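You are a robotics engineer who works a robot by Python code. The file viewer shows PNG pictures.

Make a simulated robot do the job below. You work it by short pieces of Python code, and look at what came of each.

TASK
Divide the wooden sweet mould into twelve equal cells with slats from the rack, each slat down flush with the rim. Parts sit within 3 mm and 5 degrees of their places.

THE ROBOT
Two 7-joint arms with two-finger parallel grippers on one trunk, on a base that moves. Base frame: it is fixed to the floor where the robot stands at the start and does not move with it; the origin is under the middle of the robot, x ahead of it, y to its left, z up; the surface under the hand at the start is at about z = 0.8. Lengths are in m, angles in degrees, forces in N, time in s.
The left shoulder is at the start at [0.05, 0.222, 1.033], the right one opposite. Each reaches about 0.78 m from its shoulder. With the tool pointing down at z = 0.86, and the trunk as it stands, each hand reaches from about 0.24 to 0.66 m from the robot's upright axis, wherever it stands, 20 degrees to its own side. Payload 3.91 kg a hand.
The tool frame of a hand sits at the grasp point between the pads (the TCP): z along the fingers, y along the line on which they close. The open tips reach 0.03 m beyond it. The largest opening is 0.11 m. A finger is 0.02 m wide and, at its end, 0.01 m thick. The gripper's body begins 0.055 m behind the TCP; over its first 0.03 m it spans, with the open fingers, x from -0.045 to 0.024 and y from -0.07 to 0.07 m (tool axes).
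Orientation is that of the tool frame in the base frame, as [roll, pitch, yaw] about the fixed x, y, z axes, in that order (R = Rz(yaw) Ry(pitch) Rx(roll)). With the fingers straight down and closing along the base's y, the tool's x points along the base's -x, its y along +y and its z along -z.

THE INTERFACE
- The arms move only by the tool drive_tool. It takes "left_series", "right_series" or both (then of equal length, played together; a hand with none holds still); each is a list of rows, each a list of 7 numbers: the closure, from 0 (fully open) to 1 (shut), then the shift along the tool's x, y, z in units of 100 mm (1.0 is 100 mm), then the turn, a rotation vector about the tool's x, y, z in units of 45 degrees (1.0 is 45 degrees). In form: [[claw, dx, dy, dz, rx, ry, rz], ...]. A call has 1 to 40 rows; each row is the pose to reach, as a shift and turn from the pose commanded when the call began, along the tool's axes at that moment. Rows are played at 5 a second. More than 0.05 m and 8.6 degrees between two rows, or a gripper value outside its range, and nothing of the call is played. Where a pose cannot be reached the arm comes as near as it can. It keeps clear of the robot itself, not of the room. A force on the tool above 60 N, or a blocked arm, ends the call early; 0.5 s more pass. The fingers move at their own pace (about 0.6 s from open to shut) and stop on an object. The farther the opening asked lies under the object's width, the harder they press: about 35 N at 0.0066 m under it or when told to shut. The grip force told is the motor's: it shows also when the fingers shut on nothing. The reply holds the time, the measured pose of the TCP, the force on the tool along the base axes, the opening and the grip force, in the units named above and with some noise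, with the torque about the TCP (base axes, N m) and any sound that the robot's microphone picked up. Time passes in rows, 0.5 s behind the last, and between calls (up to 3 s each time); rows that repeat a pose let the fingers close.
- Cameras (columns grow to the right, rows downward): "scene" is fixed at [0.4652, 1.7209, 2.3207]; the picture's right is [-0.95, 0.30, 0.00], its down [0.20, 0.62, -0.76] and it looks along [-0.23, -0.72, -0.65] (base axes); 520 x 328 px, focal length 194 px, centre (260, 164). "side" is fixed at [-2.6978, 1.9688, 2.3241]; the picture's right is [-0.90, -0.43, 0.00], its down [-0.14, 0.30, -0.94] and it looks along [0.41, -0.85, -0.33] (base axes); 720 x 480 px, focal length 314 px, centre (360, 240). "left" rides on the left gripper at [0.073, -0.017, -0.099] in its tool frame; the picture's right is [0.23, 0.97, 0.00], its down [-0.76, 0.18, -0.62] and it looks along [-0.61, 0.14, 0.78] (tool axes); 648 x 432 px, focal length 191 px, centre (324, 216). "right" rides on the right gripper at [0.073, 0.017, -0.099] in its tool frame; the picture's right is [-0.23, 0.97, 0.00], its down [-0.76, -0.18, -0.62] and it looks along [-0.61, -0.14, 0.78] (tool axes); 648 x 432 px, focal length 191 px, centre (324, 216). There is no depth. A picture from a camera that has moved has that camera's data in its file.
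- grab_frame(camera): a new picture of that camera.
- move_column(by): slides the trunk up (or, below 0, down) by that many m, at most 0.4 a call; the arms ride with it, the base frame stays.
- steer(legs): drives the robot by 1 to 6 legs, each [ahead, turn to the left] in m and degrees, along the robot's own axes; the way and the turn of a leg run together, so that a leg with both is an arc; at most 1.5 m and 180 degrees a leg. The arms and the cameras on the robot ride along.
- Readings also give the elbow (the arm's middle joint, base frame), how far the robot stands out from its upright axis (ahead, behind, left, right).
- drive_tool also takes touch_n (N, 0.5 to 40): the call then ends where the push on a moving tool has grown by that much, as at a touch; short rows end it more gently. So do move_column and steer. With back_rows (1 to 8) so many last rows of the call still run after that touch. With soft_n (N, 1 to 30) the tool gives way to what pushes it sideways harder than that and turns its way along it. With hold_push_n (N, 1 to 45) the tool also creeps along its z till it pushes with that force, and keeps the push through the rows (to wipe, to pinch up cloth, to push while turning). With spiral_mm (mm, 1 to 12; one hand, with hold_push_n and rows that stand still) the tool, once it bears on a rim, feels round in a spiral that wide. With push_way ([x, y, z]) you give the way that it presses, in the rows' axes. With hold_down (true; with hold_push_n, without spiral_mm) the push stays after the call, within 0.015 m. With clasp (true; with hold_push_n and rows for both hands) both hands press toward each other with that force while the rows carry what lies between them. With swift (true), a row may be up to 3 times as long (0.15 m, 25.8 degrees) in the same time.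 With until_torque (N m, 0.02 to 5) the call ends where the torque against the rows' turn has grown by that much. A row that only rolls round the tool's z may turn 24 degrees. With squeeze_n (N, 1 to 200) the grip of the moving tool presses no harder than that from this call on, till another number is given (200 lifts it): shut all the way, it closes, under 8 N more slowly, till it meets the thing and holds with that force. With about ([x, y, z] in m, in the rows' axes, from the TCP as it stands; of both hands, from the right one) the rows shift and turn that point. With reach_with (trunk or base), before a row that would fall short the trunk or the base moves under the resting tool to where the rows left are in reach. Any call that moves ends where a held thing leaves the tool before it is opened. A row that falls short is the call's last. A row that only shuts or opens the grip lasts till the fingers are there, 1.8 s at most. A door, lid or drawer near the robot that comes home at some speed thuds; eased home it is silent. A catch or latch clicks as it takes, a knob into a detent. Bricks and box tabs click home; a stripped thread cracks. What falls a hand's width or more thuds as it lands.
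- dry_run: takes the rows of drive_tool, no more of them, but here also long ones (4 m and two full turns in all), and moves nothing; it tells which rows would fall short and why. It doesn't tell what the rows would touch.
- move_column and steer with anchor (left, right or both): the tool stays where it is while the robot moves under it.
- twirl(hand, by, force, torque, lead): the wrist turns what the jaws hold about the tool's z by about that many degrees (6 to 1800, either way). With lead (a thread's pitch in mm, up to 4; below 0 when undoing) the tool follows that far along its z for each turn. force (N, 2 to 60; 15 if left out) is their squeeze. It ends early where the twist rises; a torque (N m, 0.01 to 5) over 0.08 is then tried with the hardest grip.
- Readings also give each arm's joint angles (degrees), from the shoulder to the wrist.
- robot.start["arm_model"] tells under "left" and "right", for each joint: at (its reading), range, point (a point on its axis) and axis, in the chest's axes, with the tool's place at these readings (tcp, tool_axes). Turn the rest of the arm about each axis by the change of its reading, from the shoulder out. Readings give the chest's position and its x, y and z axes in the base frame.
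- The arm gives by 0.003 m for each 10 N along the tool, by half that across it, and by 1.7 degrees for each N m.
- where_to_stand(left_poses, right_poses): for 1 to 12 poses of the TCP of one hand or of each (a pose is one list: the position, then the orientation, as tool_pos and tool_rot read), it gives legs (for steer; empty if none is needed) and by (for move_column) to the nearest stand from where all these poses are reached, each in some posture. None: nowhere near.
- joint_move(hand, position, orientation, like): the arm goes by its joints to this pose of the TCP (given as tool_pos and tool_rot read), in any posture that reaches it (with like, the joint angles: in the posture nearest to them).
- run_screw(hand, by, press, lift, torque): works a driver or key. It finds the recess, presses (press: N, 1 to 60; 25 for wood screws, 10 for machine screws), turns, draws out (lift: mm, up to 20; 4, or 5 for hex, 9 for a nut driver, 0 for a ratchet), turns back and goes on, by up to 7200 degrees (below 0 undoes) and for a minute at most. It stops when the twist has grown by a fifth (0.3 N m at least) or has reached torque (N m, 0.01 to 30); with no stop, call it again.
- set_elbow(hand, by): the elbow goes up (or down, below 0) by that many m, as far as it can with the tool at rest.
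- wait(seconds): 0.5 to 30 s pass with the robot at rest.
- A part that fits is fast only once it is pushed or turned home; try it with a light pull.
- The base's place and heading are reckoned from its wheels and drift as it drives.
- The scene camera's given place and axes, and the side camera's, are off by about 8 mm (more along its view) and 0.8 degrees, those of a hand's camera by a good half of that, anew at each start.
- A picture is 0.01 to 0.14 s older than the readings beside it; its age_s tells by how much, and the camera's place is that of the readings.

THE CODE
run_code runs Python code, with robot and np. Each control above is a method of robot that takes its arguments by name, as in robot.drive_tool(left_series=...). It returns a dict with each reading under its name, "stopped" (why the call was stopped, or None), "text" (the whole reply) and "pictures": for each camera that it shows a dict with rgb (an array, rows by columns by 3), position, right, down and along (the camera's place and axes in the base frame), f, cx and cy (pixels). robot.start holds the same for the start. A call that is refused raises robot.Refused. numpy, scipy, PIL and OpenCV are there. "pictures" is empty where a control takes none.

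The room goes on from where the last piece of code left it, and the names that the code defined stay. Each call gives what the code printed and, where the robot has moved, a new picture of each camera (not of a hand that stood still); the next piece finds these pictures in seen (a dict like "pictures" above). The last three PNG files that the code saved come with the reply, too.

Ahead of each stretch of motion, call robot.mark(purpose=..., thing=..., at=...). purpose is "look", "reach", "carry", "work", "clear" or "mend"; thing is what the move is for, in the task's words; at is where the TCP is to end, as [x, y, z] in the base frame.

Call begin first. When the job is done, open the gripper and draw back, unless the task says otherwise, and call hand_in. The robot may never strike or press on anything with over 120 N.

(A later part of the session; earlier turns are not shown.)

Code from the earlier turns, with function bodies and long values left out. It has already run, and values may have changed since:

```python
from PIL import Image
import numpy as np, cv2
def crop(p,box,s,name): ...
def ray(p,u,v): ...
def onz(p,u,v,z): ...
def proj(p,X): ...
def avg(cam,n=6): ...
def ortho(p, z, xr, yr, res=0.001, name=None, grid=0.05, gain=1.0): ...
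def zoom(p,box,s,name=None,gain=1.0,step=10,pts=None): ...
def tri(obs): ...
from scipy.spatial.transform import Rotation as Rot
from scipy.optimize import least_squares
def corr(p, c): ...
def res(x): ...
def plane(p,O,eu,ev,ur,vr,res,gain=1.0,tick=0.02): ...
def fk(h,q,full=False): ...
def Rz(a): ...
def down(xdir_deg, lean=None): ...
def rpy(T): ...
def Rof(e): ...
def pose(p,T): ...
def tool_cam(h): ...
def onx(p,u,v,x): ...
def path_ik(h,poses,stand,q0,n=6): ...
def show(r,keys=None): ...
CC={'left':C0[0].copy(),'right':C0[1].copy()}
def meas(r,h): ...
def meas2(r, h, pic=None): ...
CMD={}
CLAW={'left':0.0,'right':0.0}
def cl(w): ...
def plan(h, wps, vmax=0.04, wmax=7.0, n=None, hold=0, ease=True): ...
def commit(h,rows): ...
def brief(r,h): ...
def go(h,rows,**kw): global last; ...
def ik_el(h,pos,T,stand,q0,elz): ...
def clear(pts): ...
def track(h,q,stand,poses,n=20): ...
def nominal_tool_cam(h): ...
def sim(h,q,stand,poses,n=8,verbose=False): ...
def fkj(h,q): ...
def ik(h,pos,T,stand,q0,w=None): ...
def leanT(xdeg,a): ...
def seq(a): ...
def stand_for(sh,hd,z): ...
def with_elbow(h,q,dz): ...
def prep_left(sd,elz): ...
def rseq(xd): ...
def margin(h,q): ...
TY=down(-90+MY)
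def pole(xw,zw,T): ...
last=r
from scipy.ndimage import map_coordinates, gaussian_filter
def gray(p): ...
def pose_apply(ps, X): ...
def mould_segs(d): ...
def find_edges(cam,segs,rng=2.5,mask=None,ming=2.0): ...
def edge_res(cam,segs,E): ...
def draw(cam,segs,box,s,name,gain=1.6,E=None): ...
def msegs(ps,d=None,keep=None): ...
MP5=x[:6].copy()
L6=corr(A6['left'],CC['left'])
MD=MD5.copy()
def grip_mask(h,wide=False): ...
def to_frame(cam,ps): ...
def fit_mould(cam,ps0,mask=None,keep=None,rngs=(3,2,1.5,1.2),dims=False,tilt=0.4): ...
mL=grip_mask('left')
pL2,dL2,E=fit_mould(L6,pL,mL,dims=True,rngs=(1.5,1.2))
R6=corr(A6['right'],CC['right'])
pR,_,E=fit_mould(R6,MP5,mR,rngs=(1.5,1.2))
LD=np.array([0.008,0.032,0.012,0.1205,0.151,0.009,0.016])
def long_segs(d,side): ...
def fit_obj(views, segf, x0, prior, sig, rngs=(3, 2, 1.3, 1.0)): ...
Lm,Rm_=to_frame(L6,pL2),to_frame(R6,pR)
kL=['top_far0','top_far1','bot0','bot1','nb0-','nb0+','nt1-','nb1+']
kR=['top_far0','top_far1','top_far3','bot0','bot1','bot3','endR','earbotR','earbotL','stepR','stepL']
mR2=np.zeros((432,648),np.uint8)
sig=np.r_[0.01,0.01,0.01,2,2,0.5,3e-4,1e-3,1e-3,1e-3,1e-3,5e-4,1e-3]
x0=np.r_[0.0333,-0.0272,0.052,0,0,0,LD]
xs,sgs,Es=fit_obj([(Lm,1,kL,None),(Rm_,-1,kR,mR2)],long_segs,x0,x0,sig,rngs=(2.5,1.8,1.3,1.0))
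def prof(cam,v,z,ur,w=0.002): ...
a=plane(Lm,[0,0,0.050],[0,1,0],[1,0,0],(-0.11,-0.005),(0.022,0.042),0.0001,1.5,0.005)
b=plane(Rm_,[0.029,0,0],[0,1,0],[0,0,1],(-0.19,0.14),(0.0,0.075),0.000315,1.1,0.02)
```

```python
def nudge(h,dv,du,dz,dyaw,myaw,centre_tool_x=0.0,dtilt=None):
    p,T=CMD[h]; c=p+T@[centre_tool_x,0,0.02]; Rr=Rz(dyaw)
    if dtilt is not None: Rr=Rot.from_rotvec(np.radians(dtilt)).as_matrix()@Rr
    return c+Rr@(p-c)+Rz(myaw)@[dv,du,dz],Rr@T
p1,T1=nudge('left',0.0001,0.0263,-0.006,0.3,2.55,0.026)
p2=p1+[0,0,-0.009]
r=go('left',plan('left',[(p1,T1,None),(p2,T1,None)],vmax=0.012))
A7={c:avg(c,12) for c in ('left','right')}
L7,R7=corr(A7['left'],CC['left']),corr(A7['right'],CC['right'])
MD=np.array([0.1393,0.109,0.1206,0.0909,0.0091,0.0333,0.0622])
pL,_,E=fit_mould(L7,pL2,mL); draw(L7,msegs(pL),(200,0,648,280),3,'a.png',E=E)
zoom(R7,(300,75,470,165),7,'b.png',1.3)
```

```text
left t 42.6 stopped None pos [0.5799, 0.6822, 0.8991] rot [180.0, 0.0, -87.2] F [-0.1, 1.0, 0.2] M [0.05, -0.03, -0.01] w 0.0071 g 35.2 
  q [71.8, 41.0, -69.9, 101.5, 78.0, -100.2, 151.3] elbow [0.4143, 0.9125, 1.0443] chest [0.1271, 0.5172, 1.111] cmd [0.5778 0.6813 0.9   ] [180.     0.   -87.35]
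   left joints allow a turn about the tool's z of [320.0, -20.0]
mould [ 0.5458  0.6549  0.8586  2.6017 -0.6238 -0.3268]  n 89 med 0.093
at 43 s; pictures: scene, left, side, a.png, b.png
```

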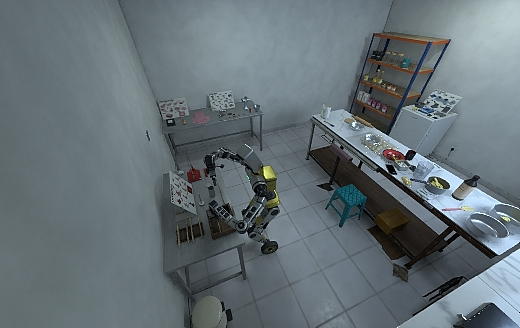

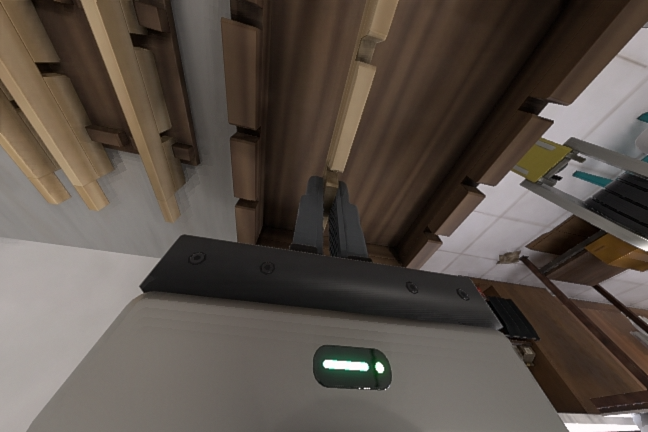

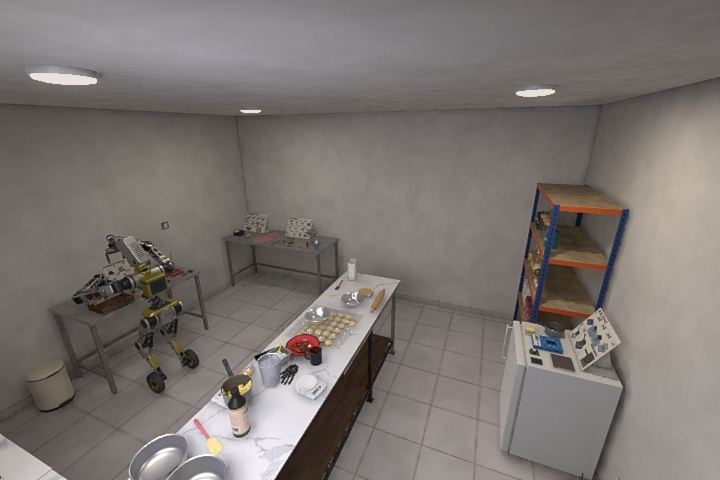

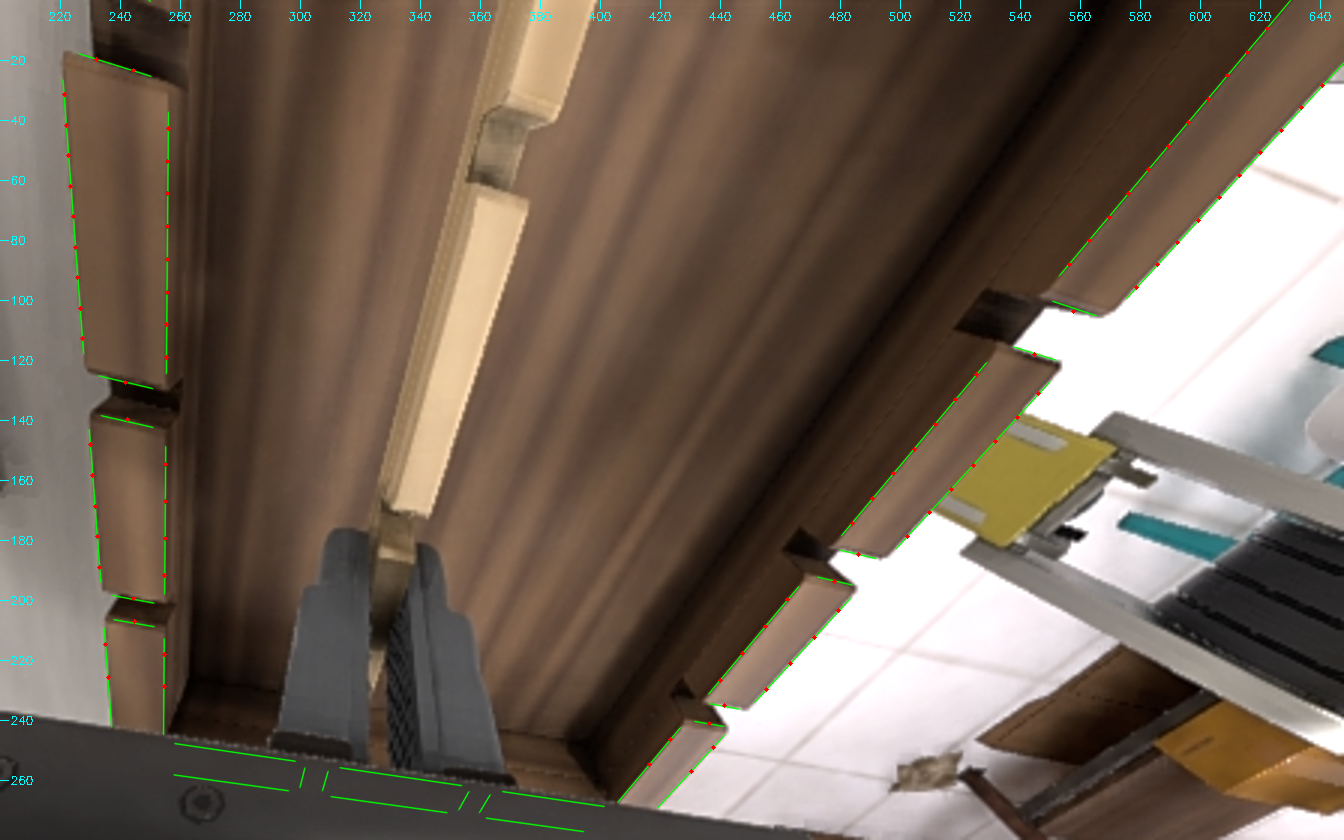

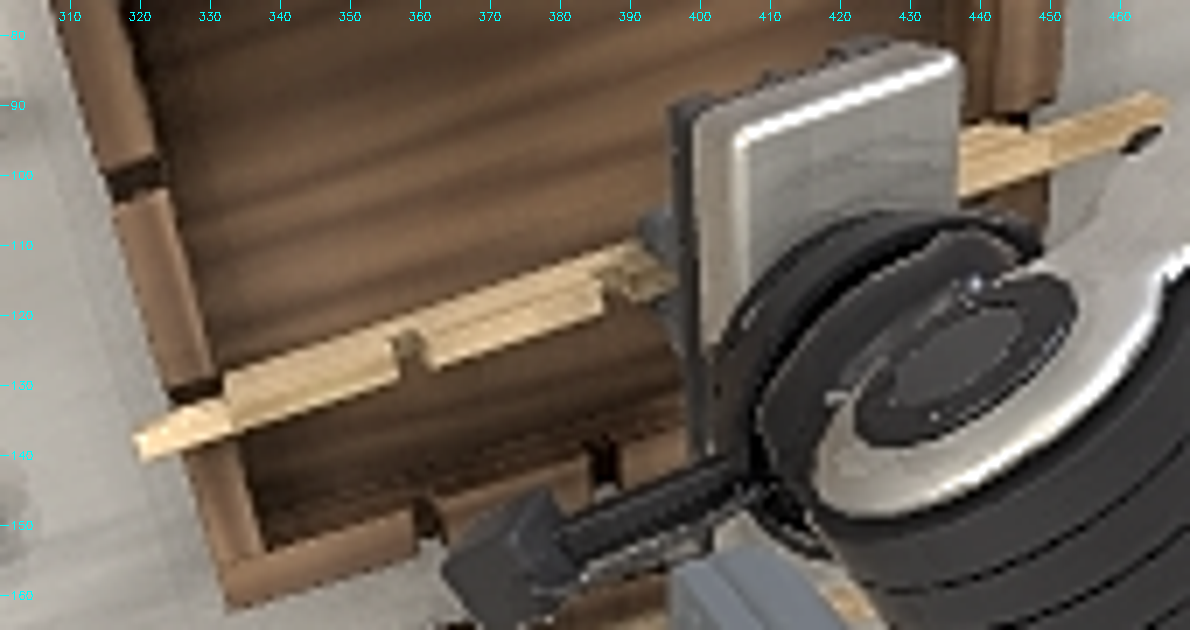

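```python
def camM(c): return np.stack([c['right'],c['down'],c['along']],1)
def carry_pose(c0,ps,c1):
    Rm=Rot.from_euler('xyz',[ps[4],ps[5],ps[3]],degrees=True).as_matrix(); D=camM(c1)@np.linalg.inv(camM(c0))
    e=Rot.from_matrix(D@Rm).as_euler('xyz',degrees=True); return np.r_[D@(ps[:3]-c0['position'])+c1['position'],e[2],e[0],e[1]]
Lm7=to_frame(L7,pL); ps6=np.array([0.0332,-0.0260,0.0505,-0.33,0,0])
print('carried',carry_pose(Lm,ps6,Lm7))
mR=np.zeros((432,648),np.uint8); cv2.fillPoly(mR,[np.array([(315,136),(390,105),(393,86),(435,78),(440,89),(480,80),(480,200),(358,200),(358,146),(318,146)],np.int32)],1)
pR,_,E=fit_mould(R7,MP5,mR,rngs=(1.5,1.2)); Rm7=to_frame(R7,pR)
mR2=np.zeros((432,648),np.uint8); cv2.fillPoly(mR2,[np.array([(388,80),(439,78),(439,105),(456,103),(460,92),(470,90),(480,200),(388,200)],np.int32)],1)
LD=np.array([0.0084,0.0325,0.012,0.1202,0.1497,0.0086,0.016])
x0=np.r_[carry_pose(Lm,ps6,Lm7),LD]
xs,sgs,Es=fit_obj([(Lm7,1,['top_far0','top_far1','bot0','bot1'],None),(Rm7,-1,kR,mR2)],long_segs,x0,x0,np.r_[0.01,0.01,0.01,2,2,0.5,3e-4,5e-4,1e-3,3e-4,3e-4,5e-4,1e-3],rngs=(1.3,1.0))
draw(Rm7,sgs[1],(310,80,475,150),7,'b.png',1.1,Es[1])
zt=xs[2]
print('L n1',(onz(Lm7,368.5,40.7,zt-0.016)[1]+onz(Lm7,364,62.2,zt-0.002)[1])/2+MD[6])
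Image.fromarray(np.vstack([plane(Rm7,[0,0,0.002],[0,1,0],[1,0,0],(-0.16,-0.1),(0.015,0.055),0.0001,1.3,0.005),plane(Rm7,[0,0,0.002],[0,1,0],[1,0,0],(0.1,0.16-1e-9),(0.015,0.055),0.0001,1.3,0.005)[:,:600]])).save('a.png')
```

```text
carried [ 0.0333  0.0015  0.0347  0.1736  0.0392 -0.0155]
mould [0.545  0.654  0.8554 2.4996 0.2053 0.0782]  n 44 med 0.099
slat [ 0.0331  0.0012  0.0317  0.1991 -0.291   0.3061] [0.0088 0.0326 0.0119 0.1202 0.1497 0.0086 0.016 ] 
  sd [0.0001 0.0008 0.0005 0.0755 0.3388 0.3815]
L n1 0.001659219868775215
at 43 s; pictures: b.png, a.png
```

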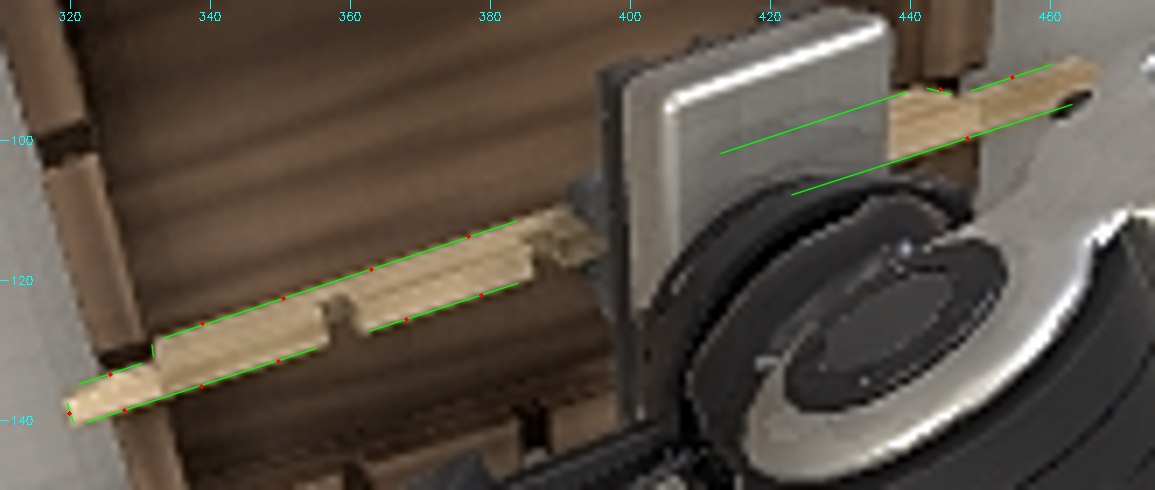

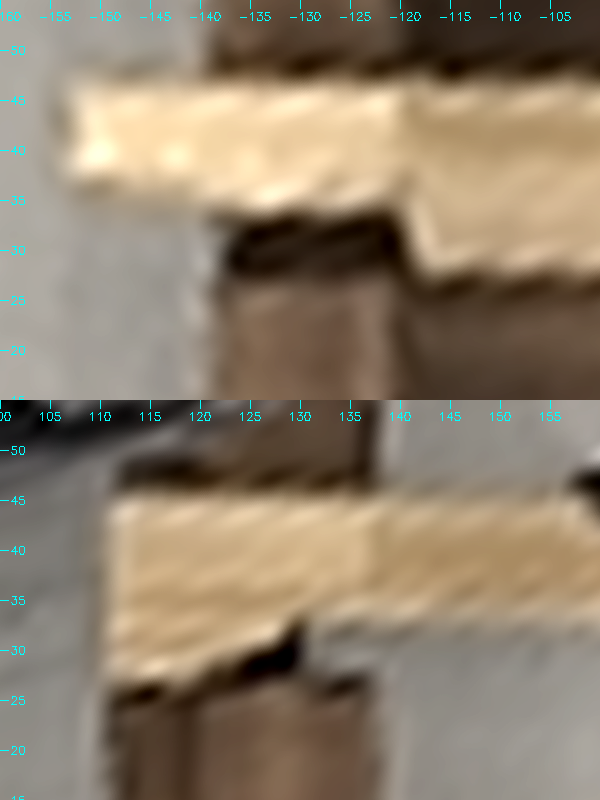

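```python
p1,T1=nudge('left',0.0001,-0.0014,0.0,-0.18,2.55,0.026)
rows=plan('left',[(p1,T1,None)],n=1,ease=False)
rows+=[plan('left',[(p1+[0,0,-d],T1,None)],n=1,ease=False)[-1] for d in (0.002,0.005,0.009,0.013,0.017)]
r=go('left',rows,touch_n=3)
def look(h='left',pL0=None,mk=None):
    c=corr(avg(h,10),CC[h]); p,_,E=fit_mould(c,pL0,mk); return c,p,E
L8,pL,E=look('left',pL,mL); Lm8=to_frame(L8,pL); print('slat',carry_pose(Lm,ps6,Lm8))
draw(L8,msegs(pL),(200,0,648,280),3,'a.png',E=E)
```

```text
left t 44.2 stopped None pos [0.5801, 0.6798, 0.8827] rot [-180.0, 0.0, -87.7] F [-0.6, -0.2, -1.1] M [0.0, 0.0, -0.01] w 0.0071 g 35.0 
  q [70.0, 40.8, -70.7, 101.0, 76.2, -98.4, 150.5] elbow [0.4111, 0.9102, 1.0352] chest [0.1271, 0.5172, 1.111] cmd [0.578  0.6799 0.883 ] [180.     0.   -87.53]
   left joints allow a turn about the tool's z of [320.0, -20.0]
mould [ 0.5449  0.6535  0.8587  2.6643 -0.7507 -0.3029]  n 83 med 0.099
slat [ 0.0332  0.      0.0173 -0.2784  0.0832 -0.0169]
at 44 s; pictures: scene, left, side, a.png
```

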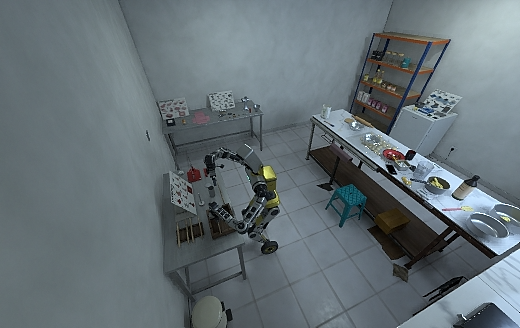

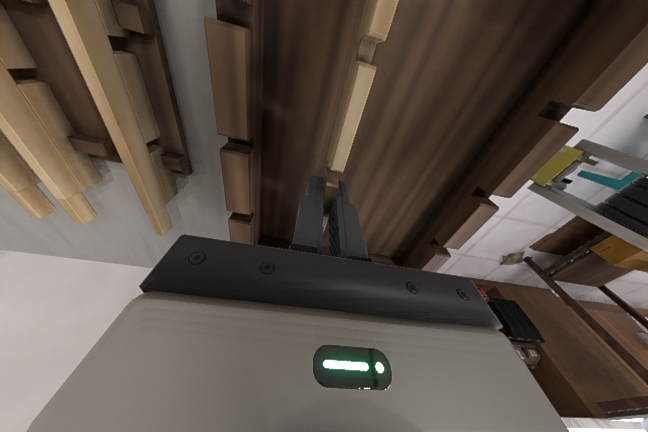

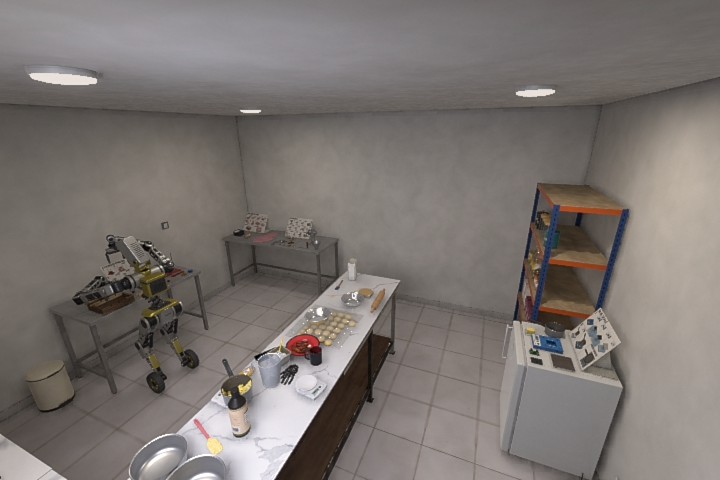

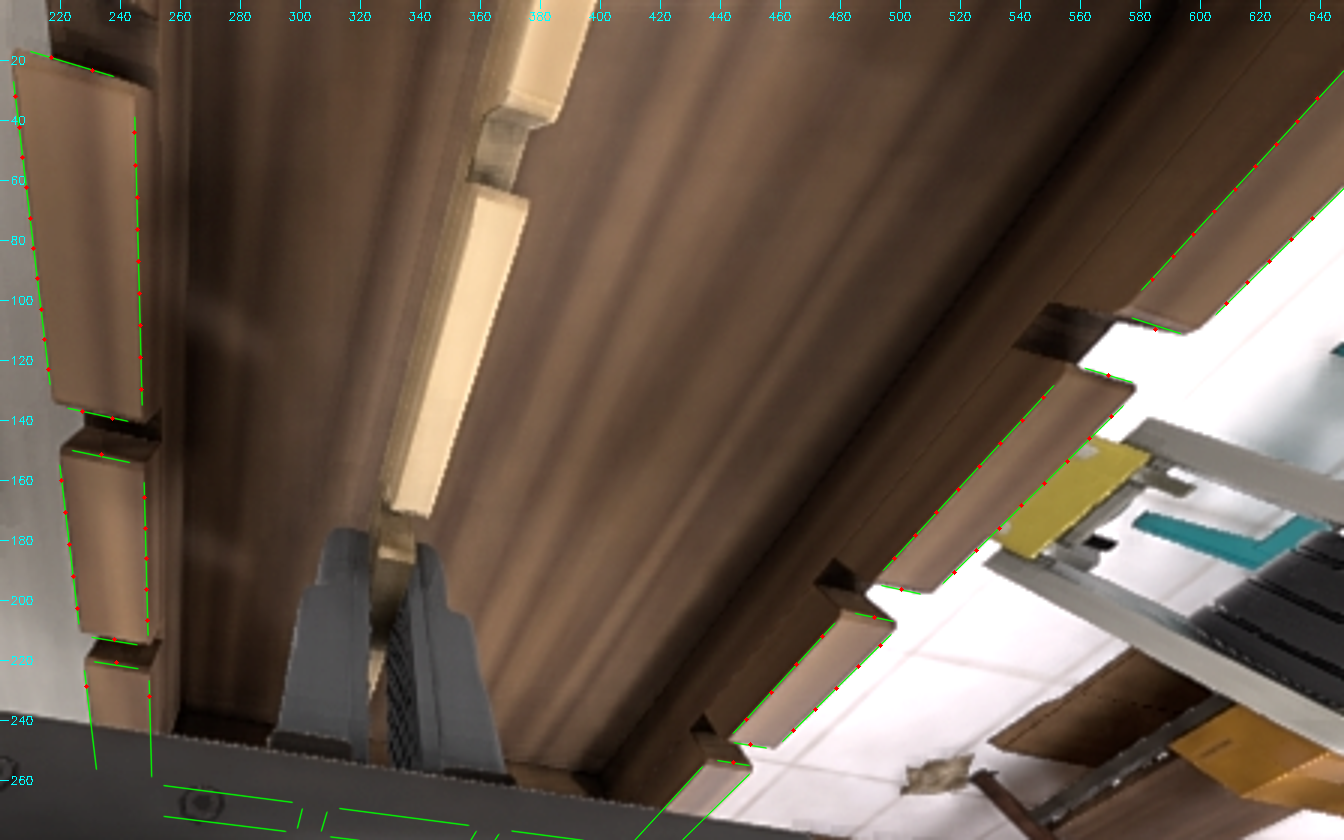

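```python
def steps(h,p1,T1,ds):
    return [plan(h,[(p1+[0,0,-d],T1,None)],n=1,ease=False)[-1] for d in ds]
p1,T1=nudge('left',0.0001,0,0.0,0.12,2.55,0.026)
r=go('left',steps('left',p1,T1,np.arange(0.002,0.0221,0.002)),touch_n=8)
L9,pL,E=look('left',pL,mL); Lm9=to_frame(L9,pL); print('slat',carry_pose(Lm,ps6,Lm9))
R9=corr(avg('right',10),CC['right']); zoom(R9,(300,75,470,165),7,'b.png',1.3)
```

```text
left t 46.6 stopped None pos [0.5784, 0.6795, 0.8653] rot [-179.8, 0.1, -87.4] F [-0.2, -1.0, 6.5] M [0.03, 0.05, 0.06] w 0.0071 g 35.4 
  q [68.2, 40.7, -71.4, 100.6, 74.4, -96.7, 150.4] elbow [0.4127, 0.9129, 1.0271] chest [0.1266, 0.5171, 1.1112] cmd [0.5781 0.6799 0.861 ] [180.     0.   -87.41]
   left joints allow a turn about the tool's z of [320.0, -20.0]
mould [ 0.546   0.6536  0.8585  2.5782 -0.8731 -0.3096]  n 75 med 0.087
slat [ 0.0328  0.0004  0.0011  0.0161  0.2978 -0.308 ]
at 47 s; pictures: scene, left, side, b.png
```

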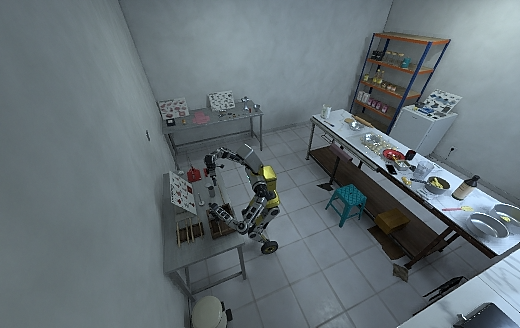

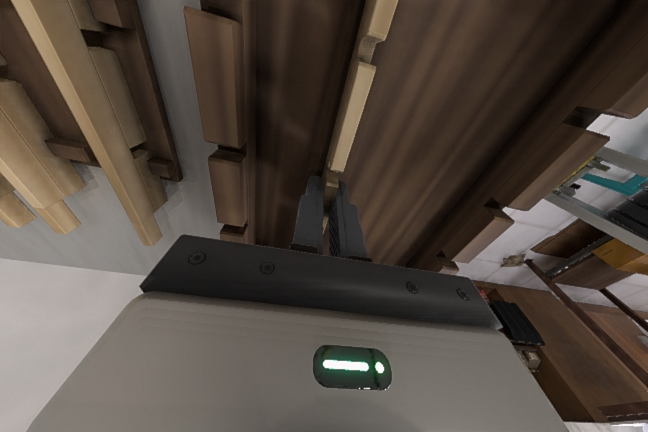

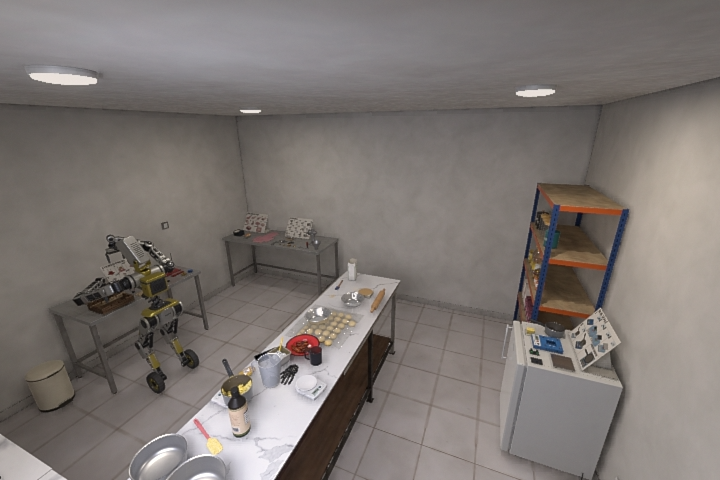

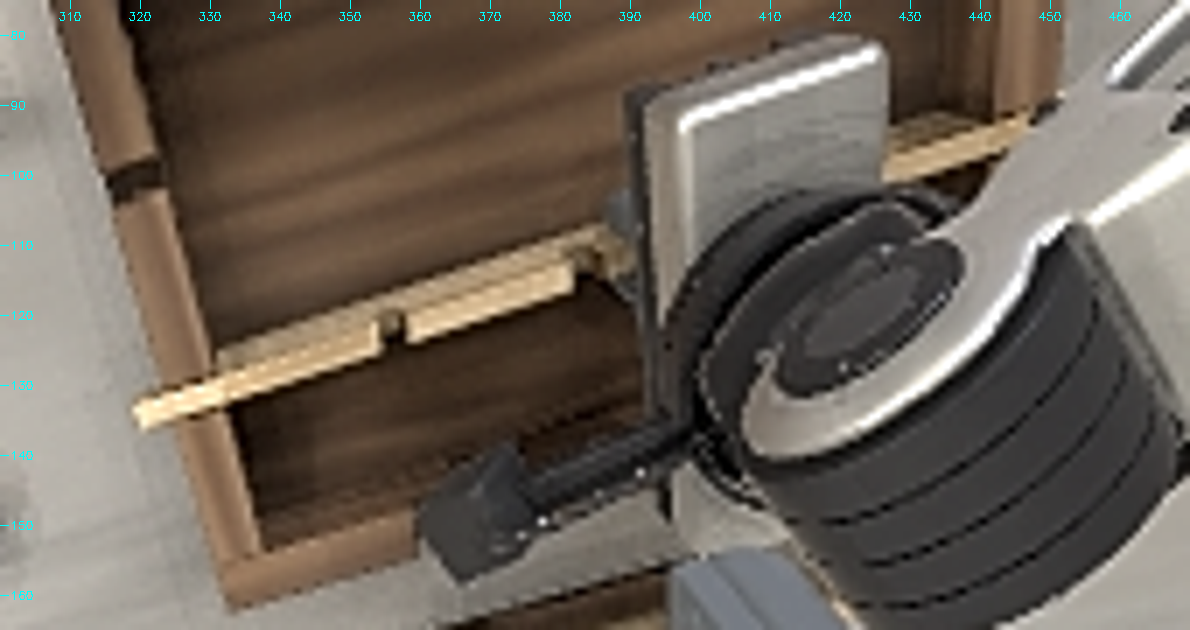

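```python
zoom(R9,(170,75,310,185),8,'a.png',1.2)
ortho(R9,0.832,(0.45,0.62),(0.15,0.5),0.0003,'b.png',gain=1.1,grid=0.02)
ortho(R9,0.908,(0.45,0.65),(0.24,0.42),0.0003,'c.png',gain=1.1,grid=0.02)
```

```text
at 47 s; pictures: a.png, b.png, c.png
```

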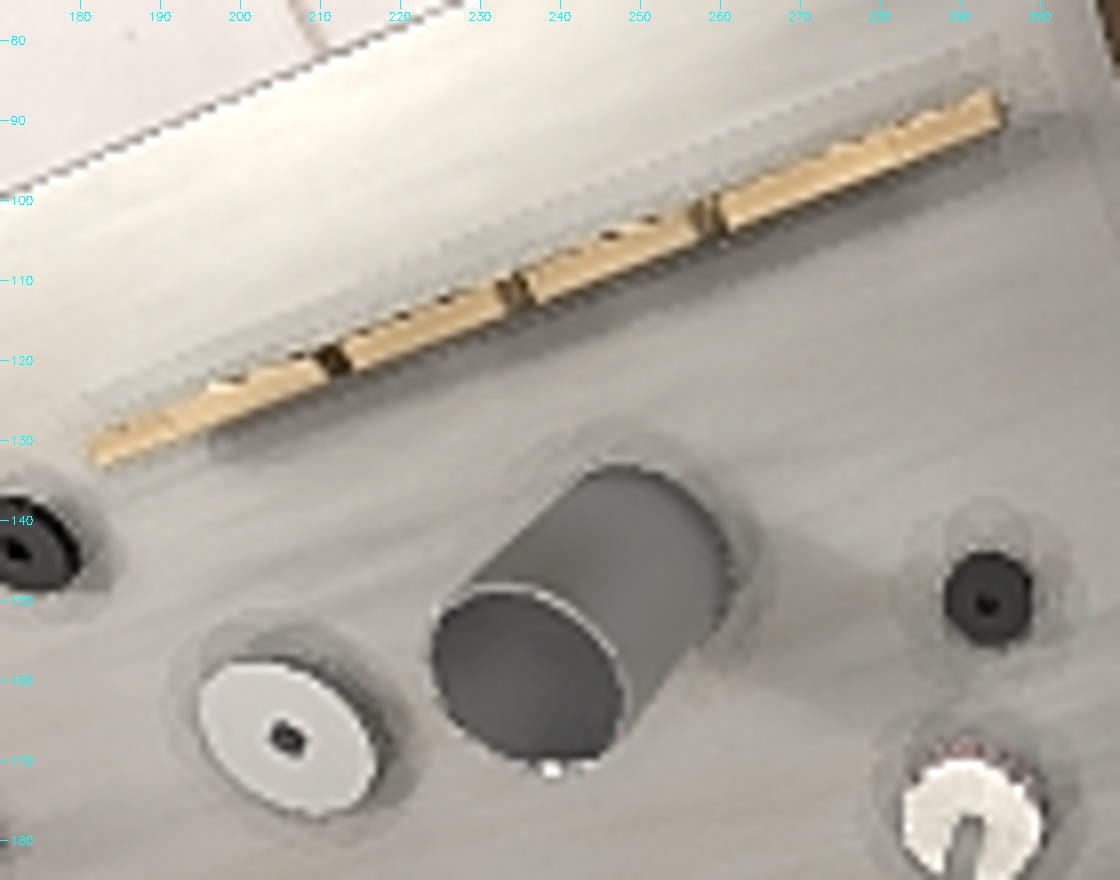

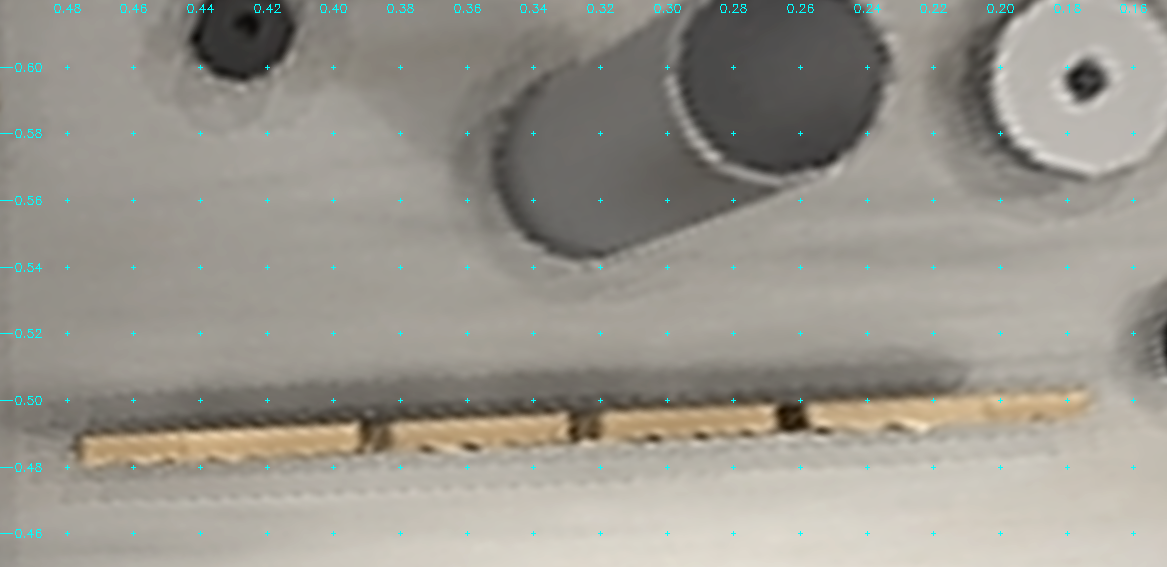

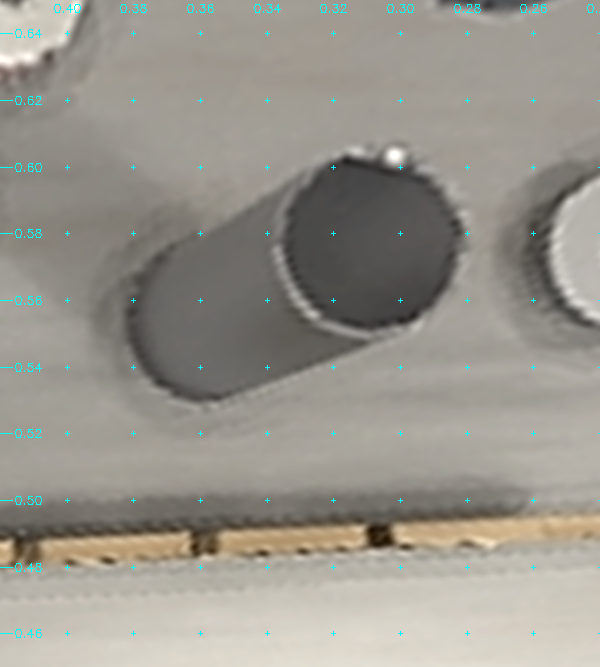

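```python
sA=(0.1268,0.5172,-1.55,1.111)
ya=np.radians(92.7); sa=np.array([np.cos(ya),np.sin(ya),0])
Tg=down(-87.3,-15*sa); G=np.array([0.4925,0.325,0.822])-0.031*sa; Pg=G-0.021*Tg[:,2]; preR=Pg-0.06*Tg[:,2]
qRn=np.array(last['right_joint angles']); qn=np.array(last['left_joint angles'])
sim('right',qRn,sA,[(Pg-0.14*Tg[:,2],Tg),(preR,Tg),(Pg,Tg),(Pg+[-0.015,0,0.08],Tg),([0.513,0.622,0.92],TY),([0.513,0.622,0.866],TY)],n=15,verbose=True)
TYl=leanT(-87.5,15); waitL=np.array([0.70,0.74,0.96])
sim('left',qn,sA,[([0.578,0.68,0.92],TY),(waitL,TYl),([0.725,0.67,0.855],TYl)],n=15,verbose=True)
def both(wl,wr,preL=[],**kw):
    rl=plan('left',wl,**kw); rr=plan('right',wr,**kw); n=max(len(rl)+len(preL),len(rr))
    return plan('left',wl,n=n-len(preL),**kw),plan('right',wr,n=n,**kw)
pl,Tl=CMD['left']
wl=[(pl+[0,0,0.004],Tl,cl(0.025)),(pl+[0,0,0.05],Tl,cl(0.03)),(waitL,TYl,cl(0.03))]
wr=[(Pg-0.16*Tg[:,2]+[0,0.01,0],Rot.from_rotvec(0.15*Rot.from_matrix(CMD['right'][1]@Tg.T).as_rotvec()).as_matrix()@Tg,cl(0.04)),(preR,Tg,cl(0.03))]
rr=plan('right',wr); rl=plan('left',wl,n=len(rr)-2); rl=[[cl(0.012),0,0,-0.02,0,0,0],[cl(0.022),0,0,-0.03,0,0,0]]+rl
for i in range(2,6): rl[i][0]=max(cl(0.03),min(rl[i][0],cl(0.024))); rl[i][3]=min(rl[i][3],-0.035)
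print(len(rl),len(rr)); print(np.round(rl[:8],3)); print(robot.dry_run(left_series=rl,right_series=rr)['text'])
```

```text
[0.452 0.292 0.978] [ 94.  67. -81. 140.  87. -91. -21.] 0.0 0.0 [0.297 0.024 1.124]
    [0.473 0.293 0.9  ] [ 84.  65. -90. 136.  70. -82. -22.] 0.1 0.1 [0.305 0.028 1.095]
    [0.489 0.294 0.842] [ 77.  62. -95. 130.  60. -76. -22.] 0.0 0.0 [0.315 0.035 1.073]
    [0.474 0.294 0.922] [ 87.  65. -87. 137.  75. -85. -22.] 0.1 0.1 [0.306 0.028 1.103]
    [0.513 0.622 0.92 ] [ 87.  -6. -87.  80.  86. -93.  -8.] 0.0 0.0 [0.465 0.338 1.096]
    [0.513 0.622 0.866] [ 82.  -6. -91.  79.  82. -88.  -8.] 0.0 0.0 [0.463 0.338 1.069]
    [0.578 0.68  0.92 ] [  73.   41.  -68.  102.   80. -103.  152.] 0.0 0.0 [0.417 0.912 1.05 ]
    [0.7  0.74 0.96] [ 79.  36. -62.  64.  85. -98. 120.] 0.0 0.0 [0.437 0.89  1.074]
    [0.725 0.67  0.855] [ 72.  23. -66.  51.  80. -85. 118.] 0.0 0.1 [0.456 0.829 1.034]
18 18
[[ 0.891  0.     0.    -0.02   0.     0.     0.   ]
 [ 0.8    0.     0.    -0.03   0.     0.     0.   ]
 [ 0.782 -0.    -0.    -0.035  0.     0.     0.   ]
 [ 0.782 -0.    -0.    -0.035  0.     0.     0.   ]
 [ 0.768 -0.    -0.    -0.049  0.     0.     0.   ]
 [ 0.747 -0.    -0.    -0.171  0.     0.     0.   ]
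 [ 0.732 -0.    -0.    -0.362  0.     0.     0.   ]
 [ 0.727 -0.    -0.    -0.507 -0.     0.     0.   ]]
every row is in reach
at 47 s; pictures: scene, side
```

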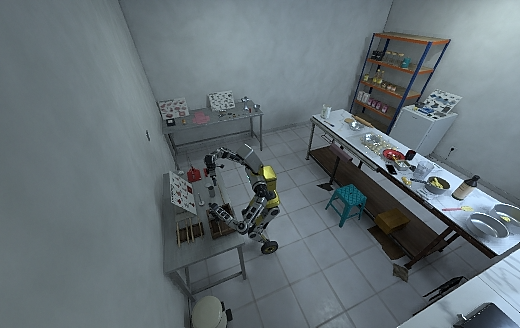

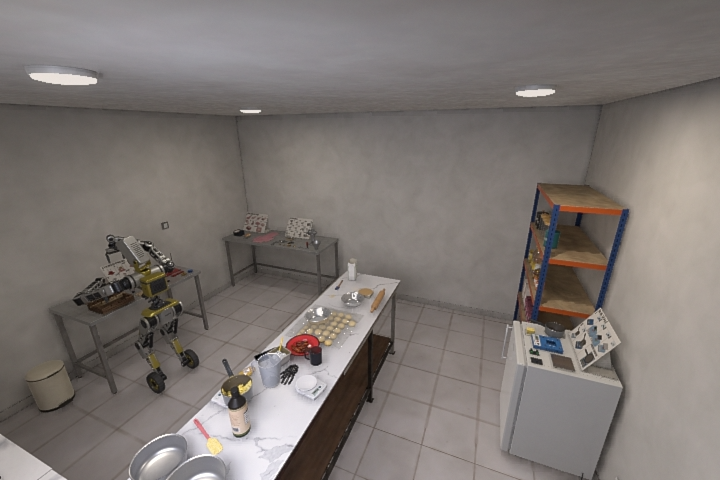

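```python
robot.mark(purpose="clear",thing="first long slat",at=[float(v) for v in waitL])
def release(h,wps,w=0.024,**kw):
    c0=CLAW[h]; CLAW[h]=cl(w); rows=plan(h,wps,**kw); CLAW[h]=c0
    return [[cl(w),0,0,0,0,0,0]]+rows
rows=release('left',[(pl+[0,0,0.045],Tl,cl(0.026)),(waitL,TYl,cl(0.028))],vmax=0.03)
r=go('left',rows)
A10={c:avg(c,10) for c in ('left','right')}
R10=corr(A10['right'],CC['right']); L10=corr(A10['left'],CC['left'])
zoom(R10,(295,0,475,170),6,'b.png',1.3); zoom(L10,(150,0,648,280),2.6,'a.png',1.5,step=20)
```

```text
left t 49.7 stopped None pos [0.7006, 0.7415, 0.961] rot [-179.9, -14.8, -87.5] F [-0.5, 1.1, 0.6] M [0.01, -0.01, 0.02] w 0.028 g 0.1 
  q [78.9, 35.1, -60.2, 63.0, 84.0, -99.0, 119.6] elbow [0.4367, 0.889, 1.0703] chest [0.1271, 0.5172, 1.1111] cmd [0.7  0.74 0.96] [-180.   -15.   -87.5]
   left joints allow a turn about the tool's z of [290.0, -50.0]
at 50 s; pictures: scene, left, side, b.png, a.png
```

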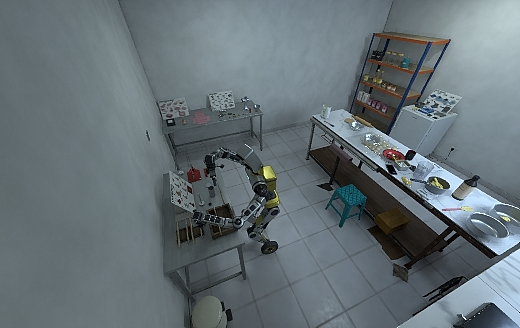

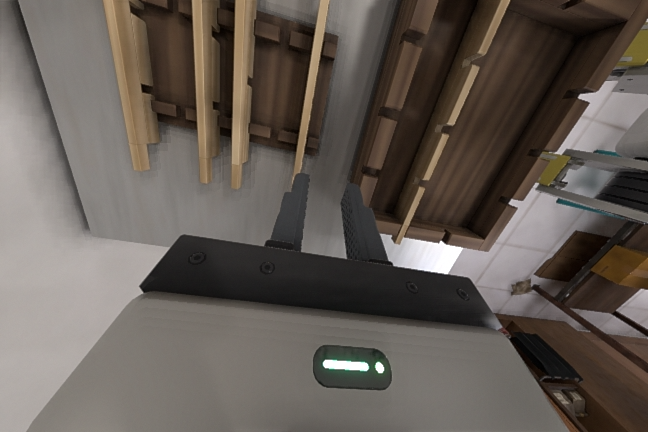

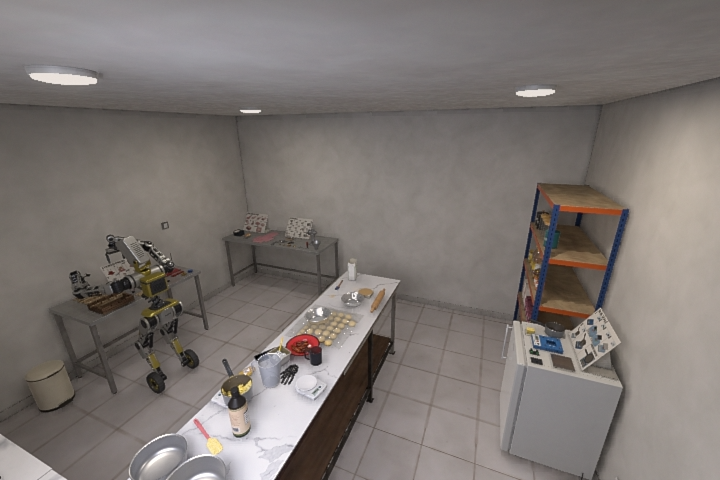

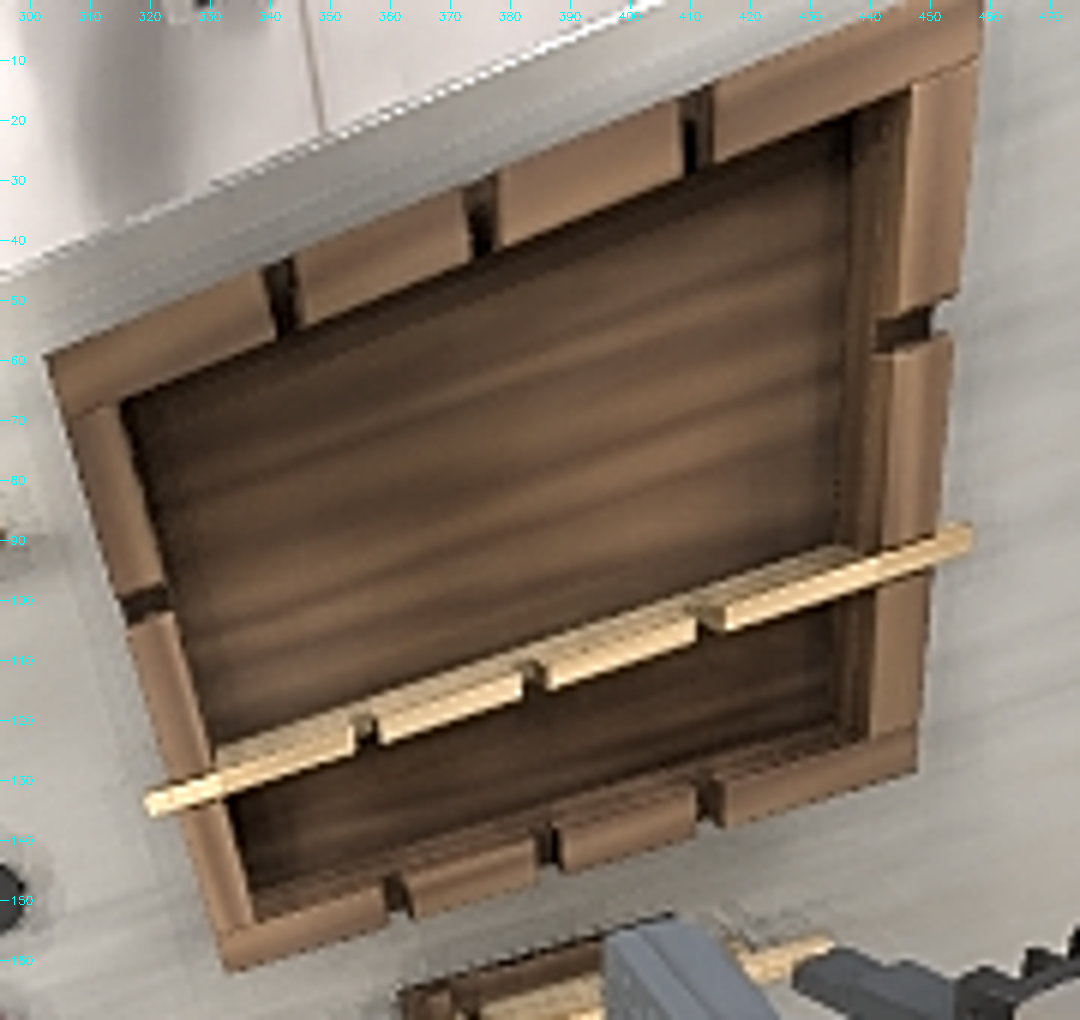

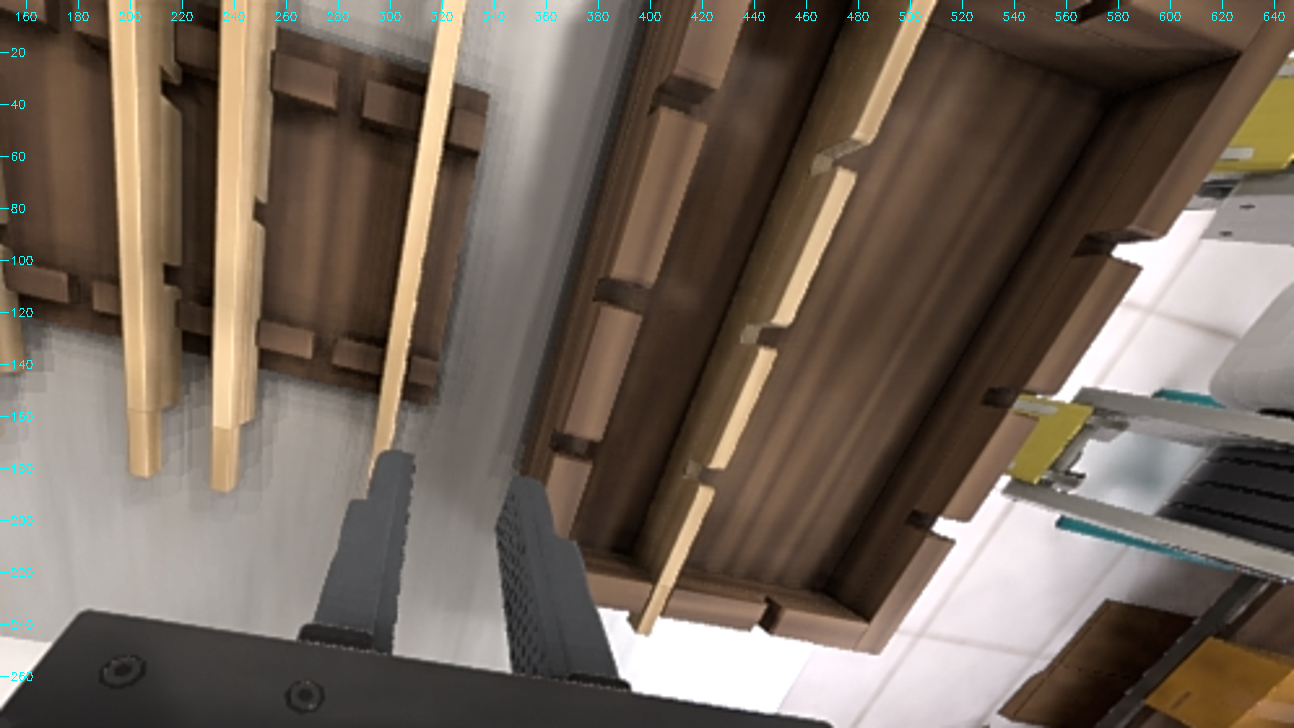

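```python
mL0=grip_mask('left'); cv2.fillPoly(mL0,[np.array([(262,250),(290,170),(362,178),(394,265)],np.int32)],1)
pL10,_,E=fit_mould(L10,pL,mL0); draw(L10,msegs(pL10),(340,0,648,280),3.5,'a.png',E=E)
pR10,_,E=fit_mould(R10,MP5,None,rngs=(1.5,1.2))
Lm10,Rm10=to_frame(L10,pL10),to_frame(R10,pR10)
x0=np.r_[0.0333,0,0,0,0,0,LD]
tops=['top_far0','top_far1','top_far2','top_far3']
xs,sgs,Es=fit_obj([(Lm10,1,tops+['top_near0','top_near1','top_near2','top_near3'],None),(Rm10,-1,tops+['bot0','bot1','bot2','bot3','endR','endL'],None)],long_segs,x0,x0,np.r_[0.01,0.01,0.01,2,2,0.5,3e-4,5e-4,1e-3,3e-4,3e-4,5e-4,1e-3],rngs=(2,1.3,1.0))
draw(Lm10,sgs[0],(380,0,530,260),4,'b.png',1.5,Es[0])
ortho(L10,0.842,(0.68,0.94),(0.6,0.83),0.0003,'c.png',gain=1.3,grid=0.02)
```

```text
mould [ 0.5452  0.6524  0.8588  2.7709 -0.9682 -0.2753]  n 91 med 0.093
mould [0.5442 0.6537 0.8566 2.5397 0.0861 0.0654]  n 71 med 0.099
slat [ 0.0327  0.0005 -0.0002  0.0222 -0.1219  1.5983] [0.0082 0.0326 0.012  0.1202 0.1498 0.0086 0.016 ] 
  sd [0.0002 0.0007 0.0003 0.0892 0.1483 0.844 ]
at 50 s; pictures: a.png, b.png, c.png
```

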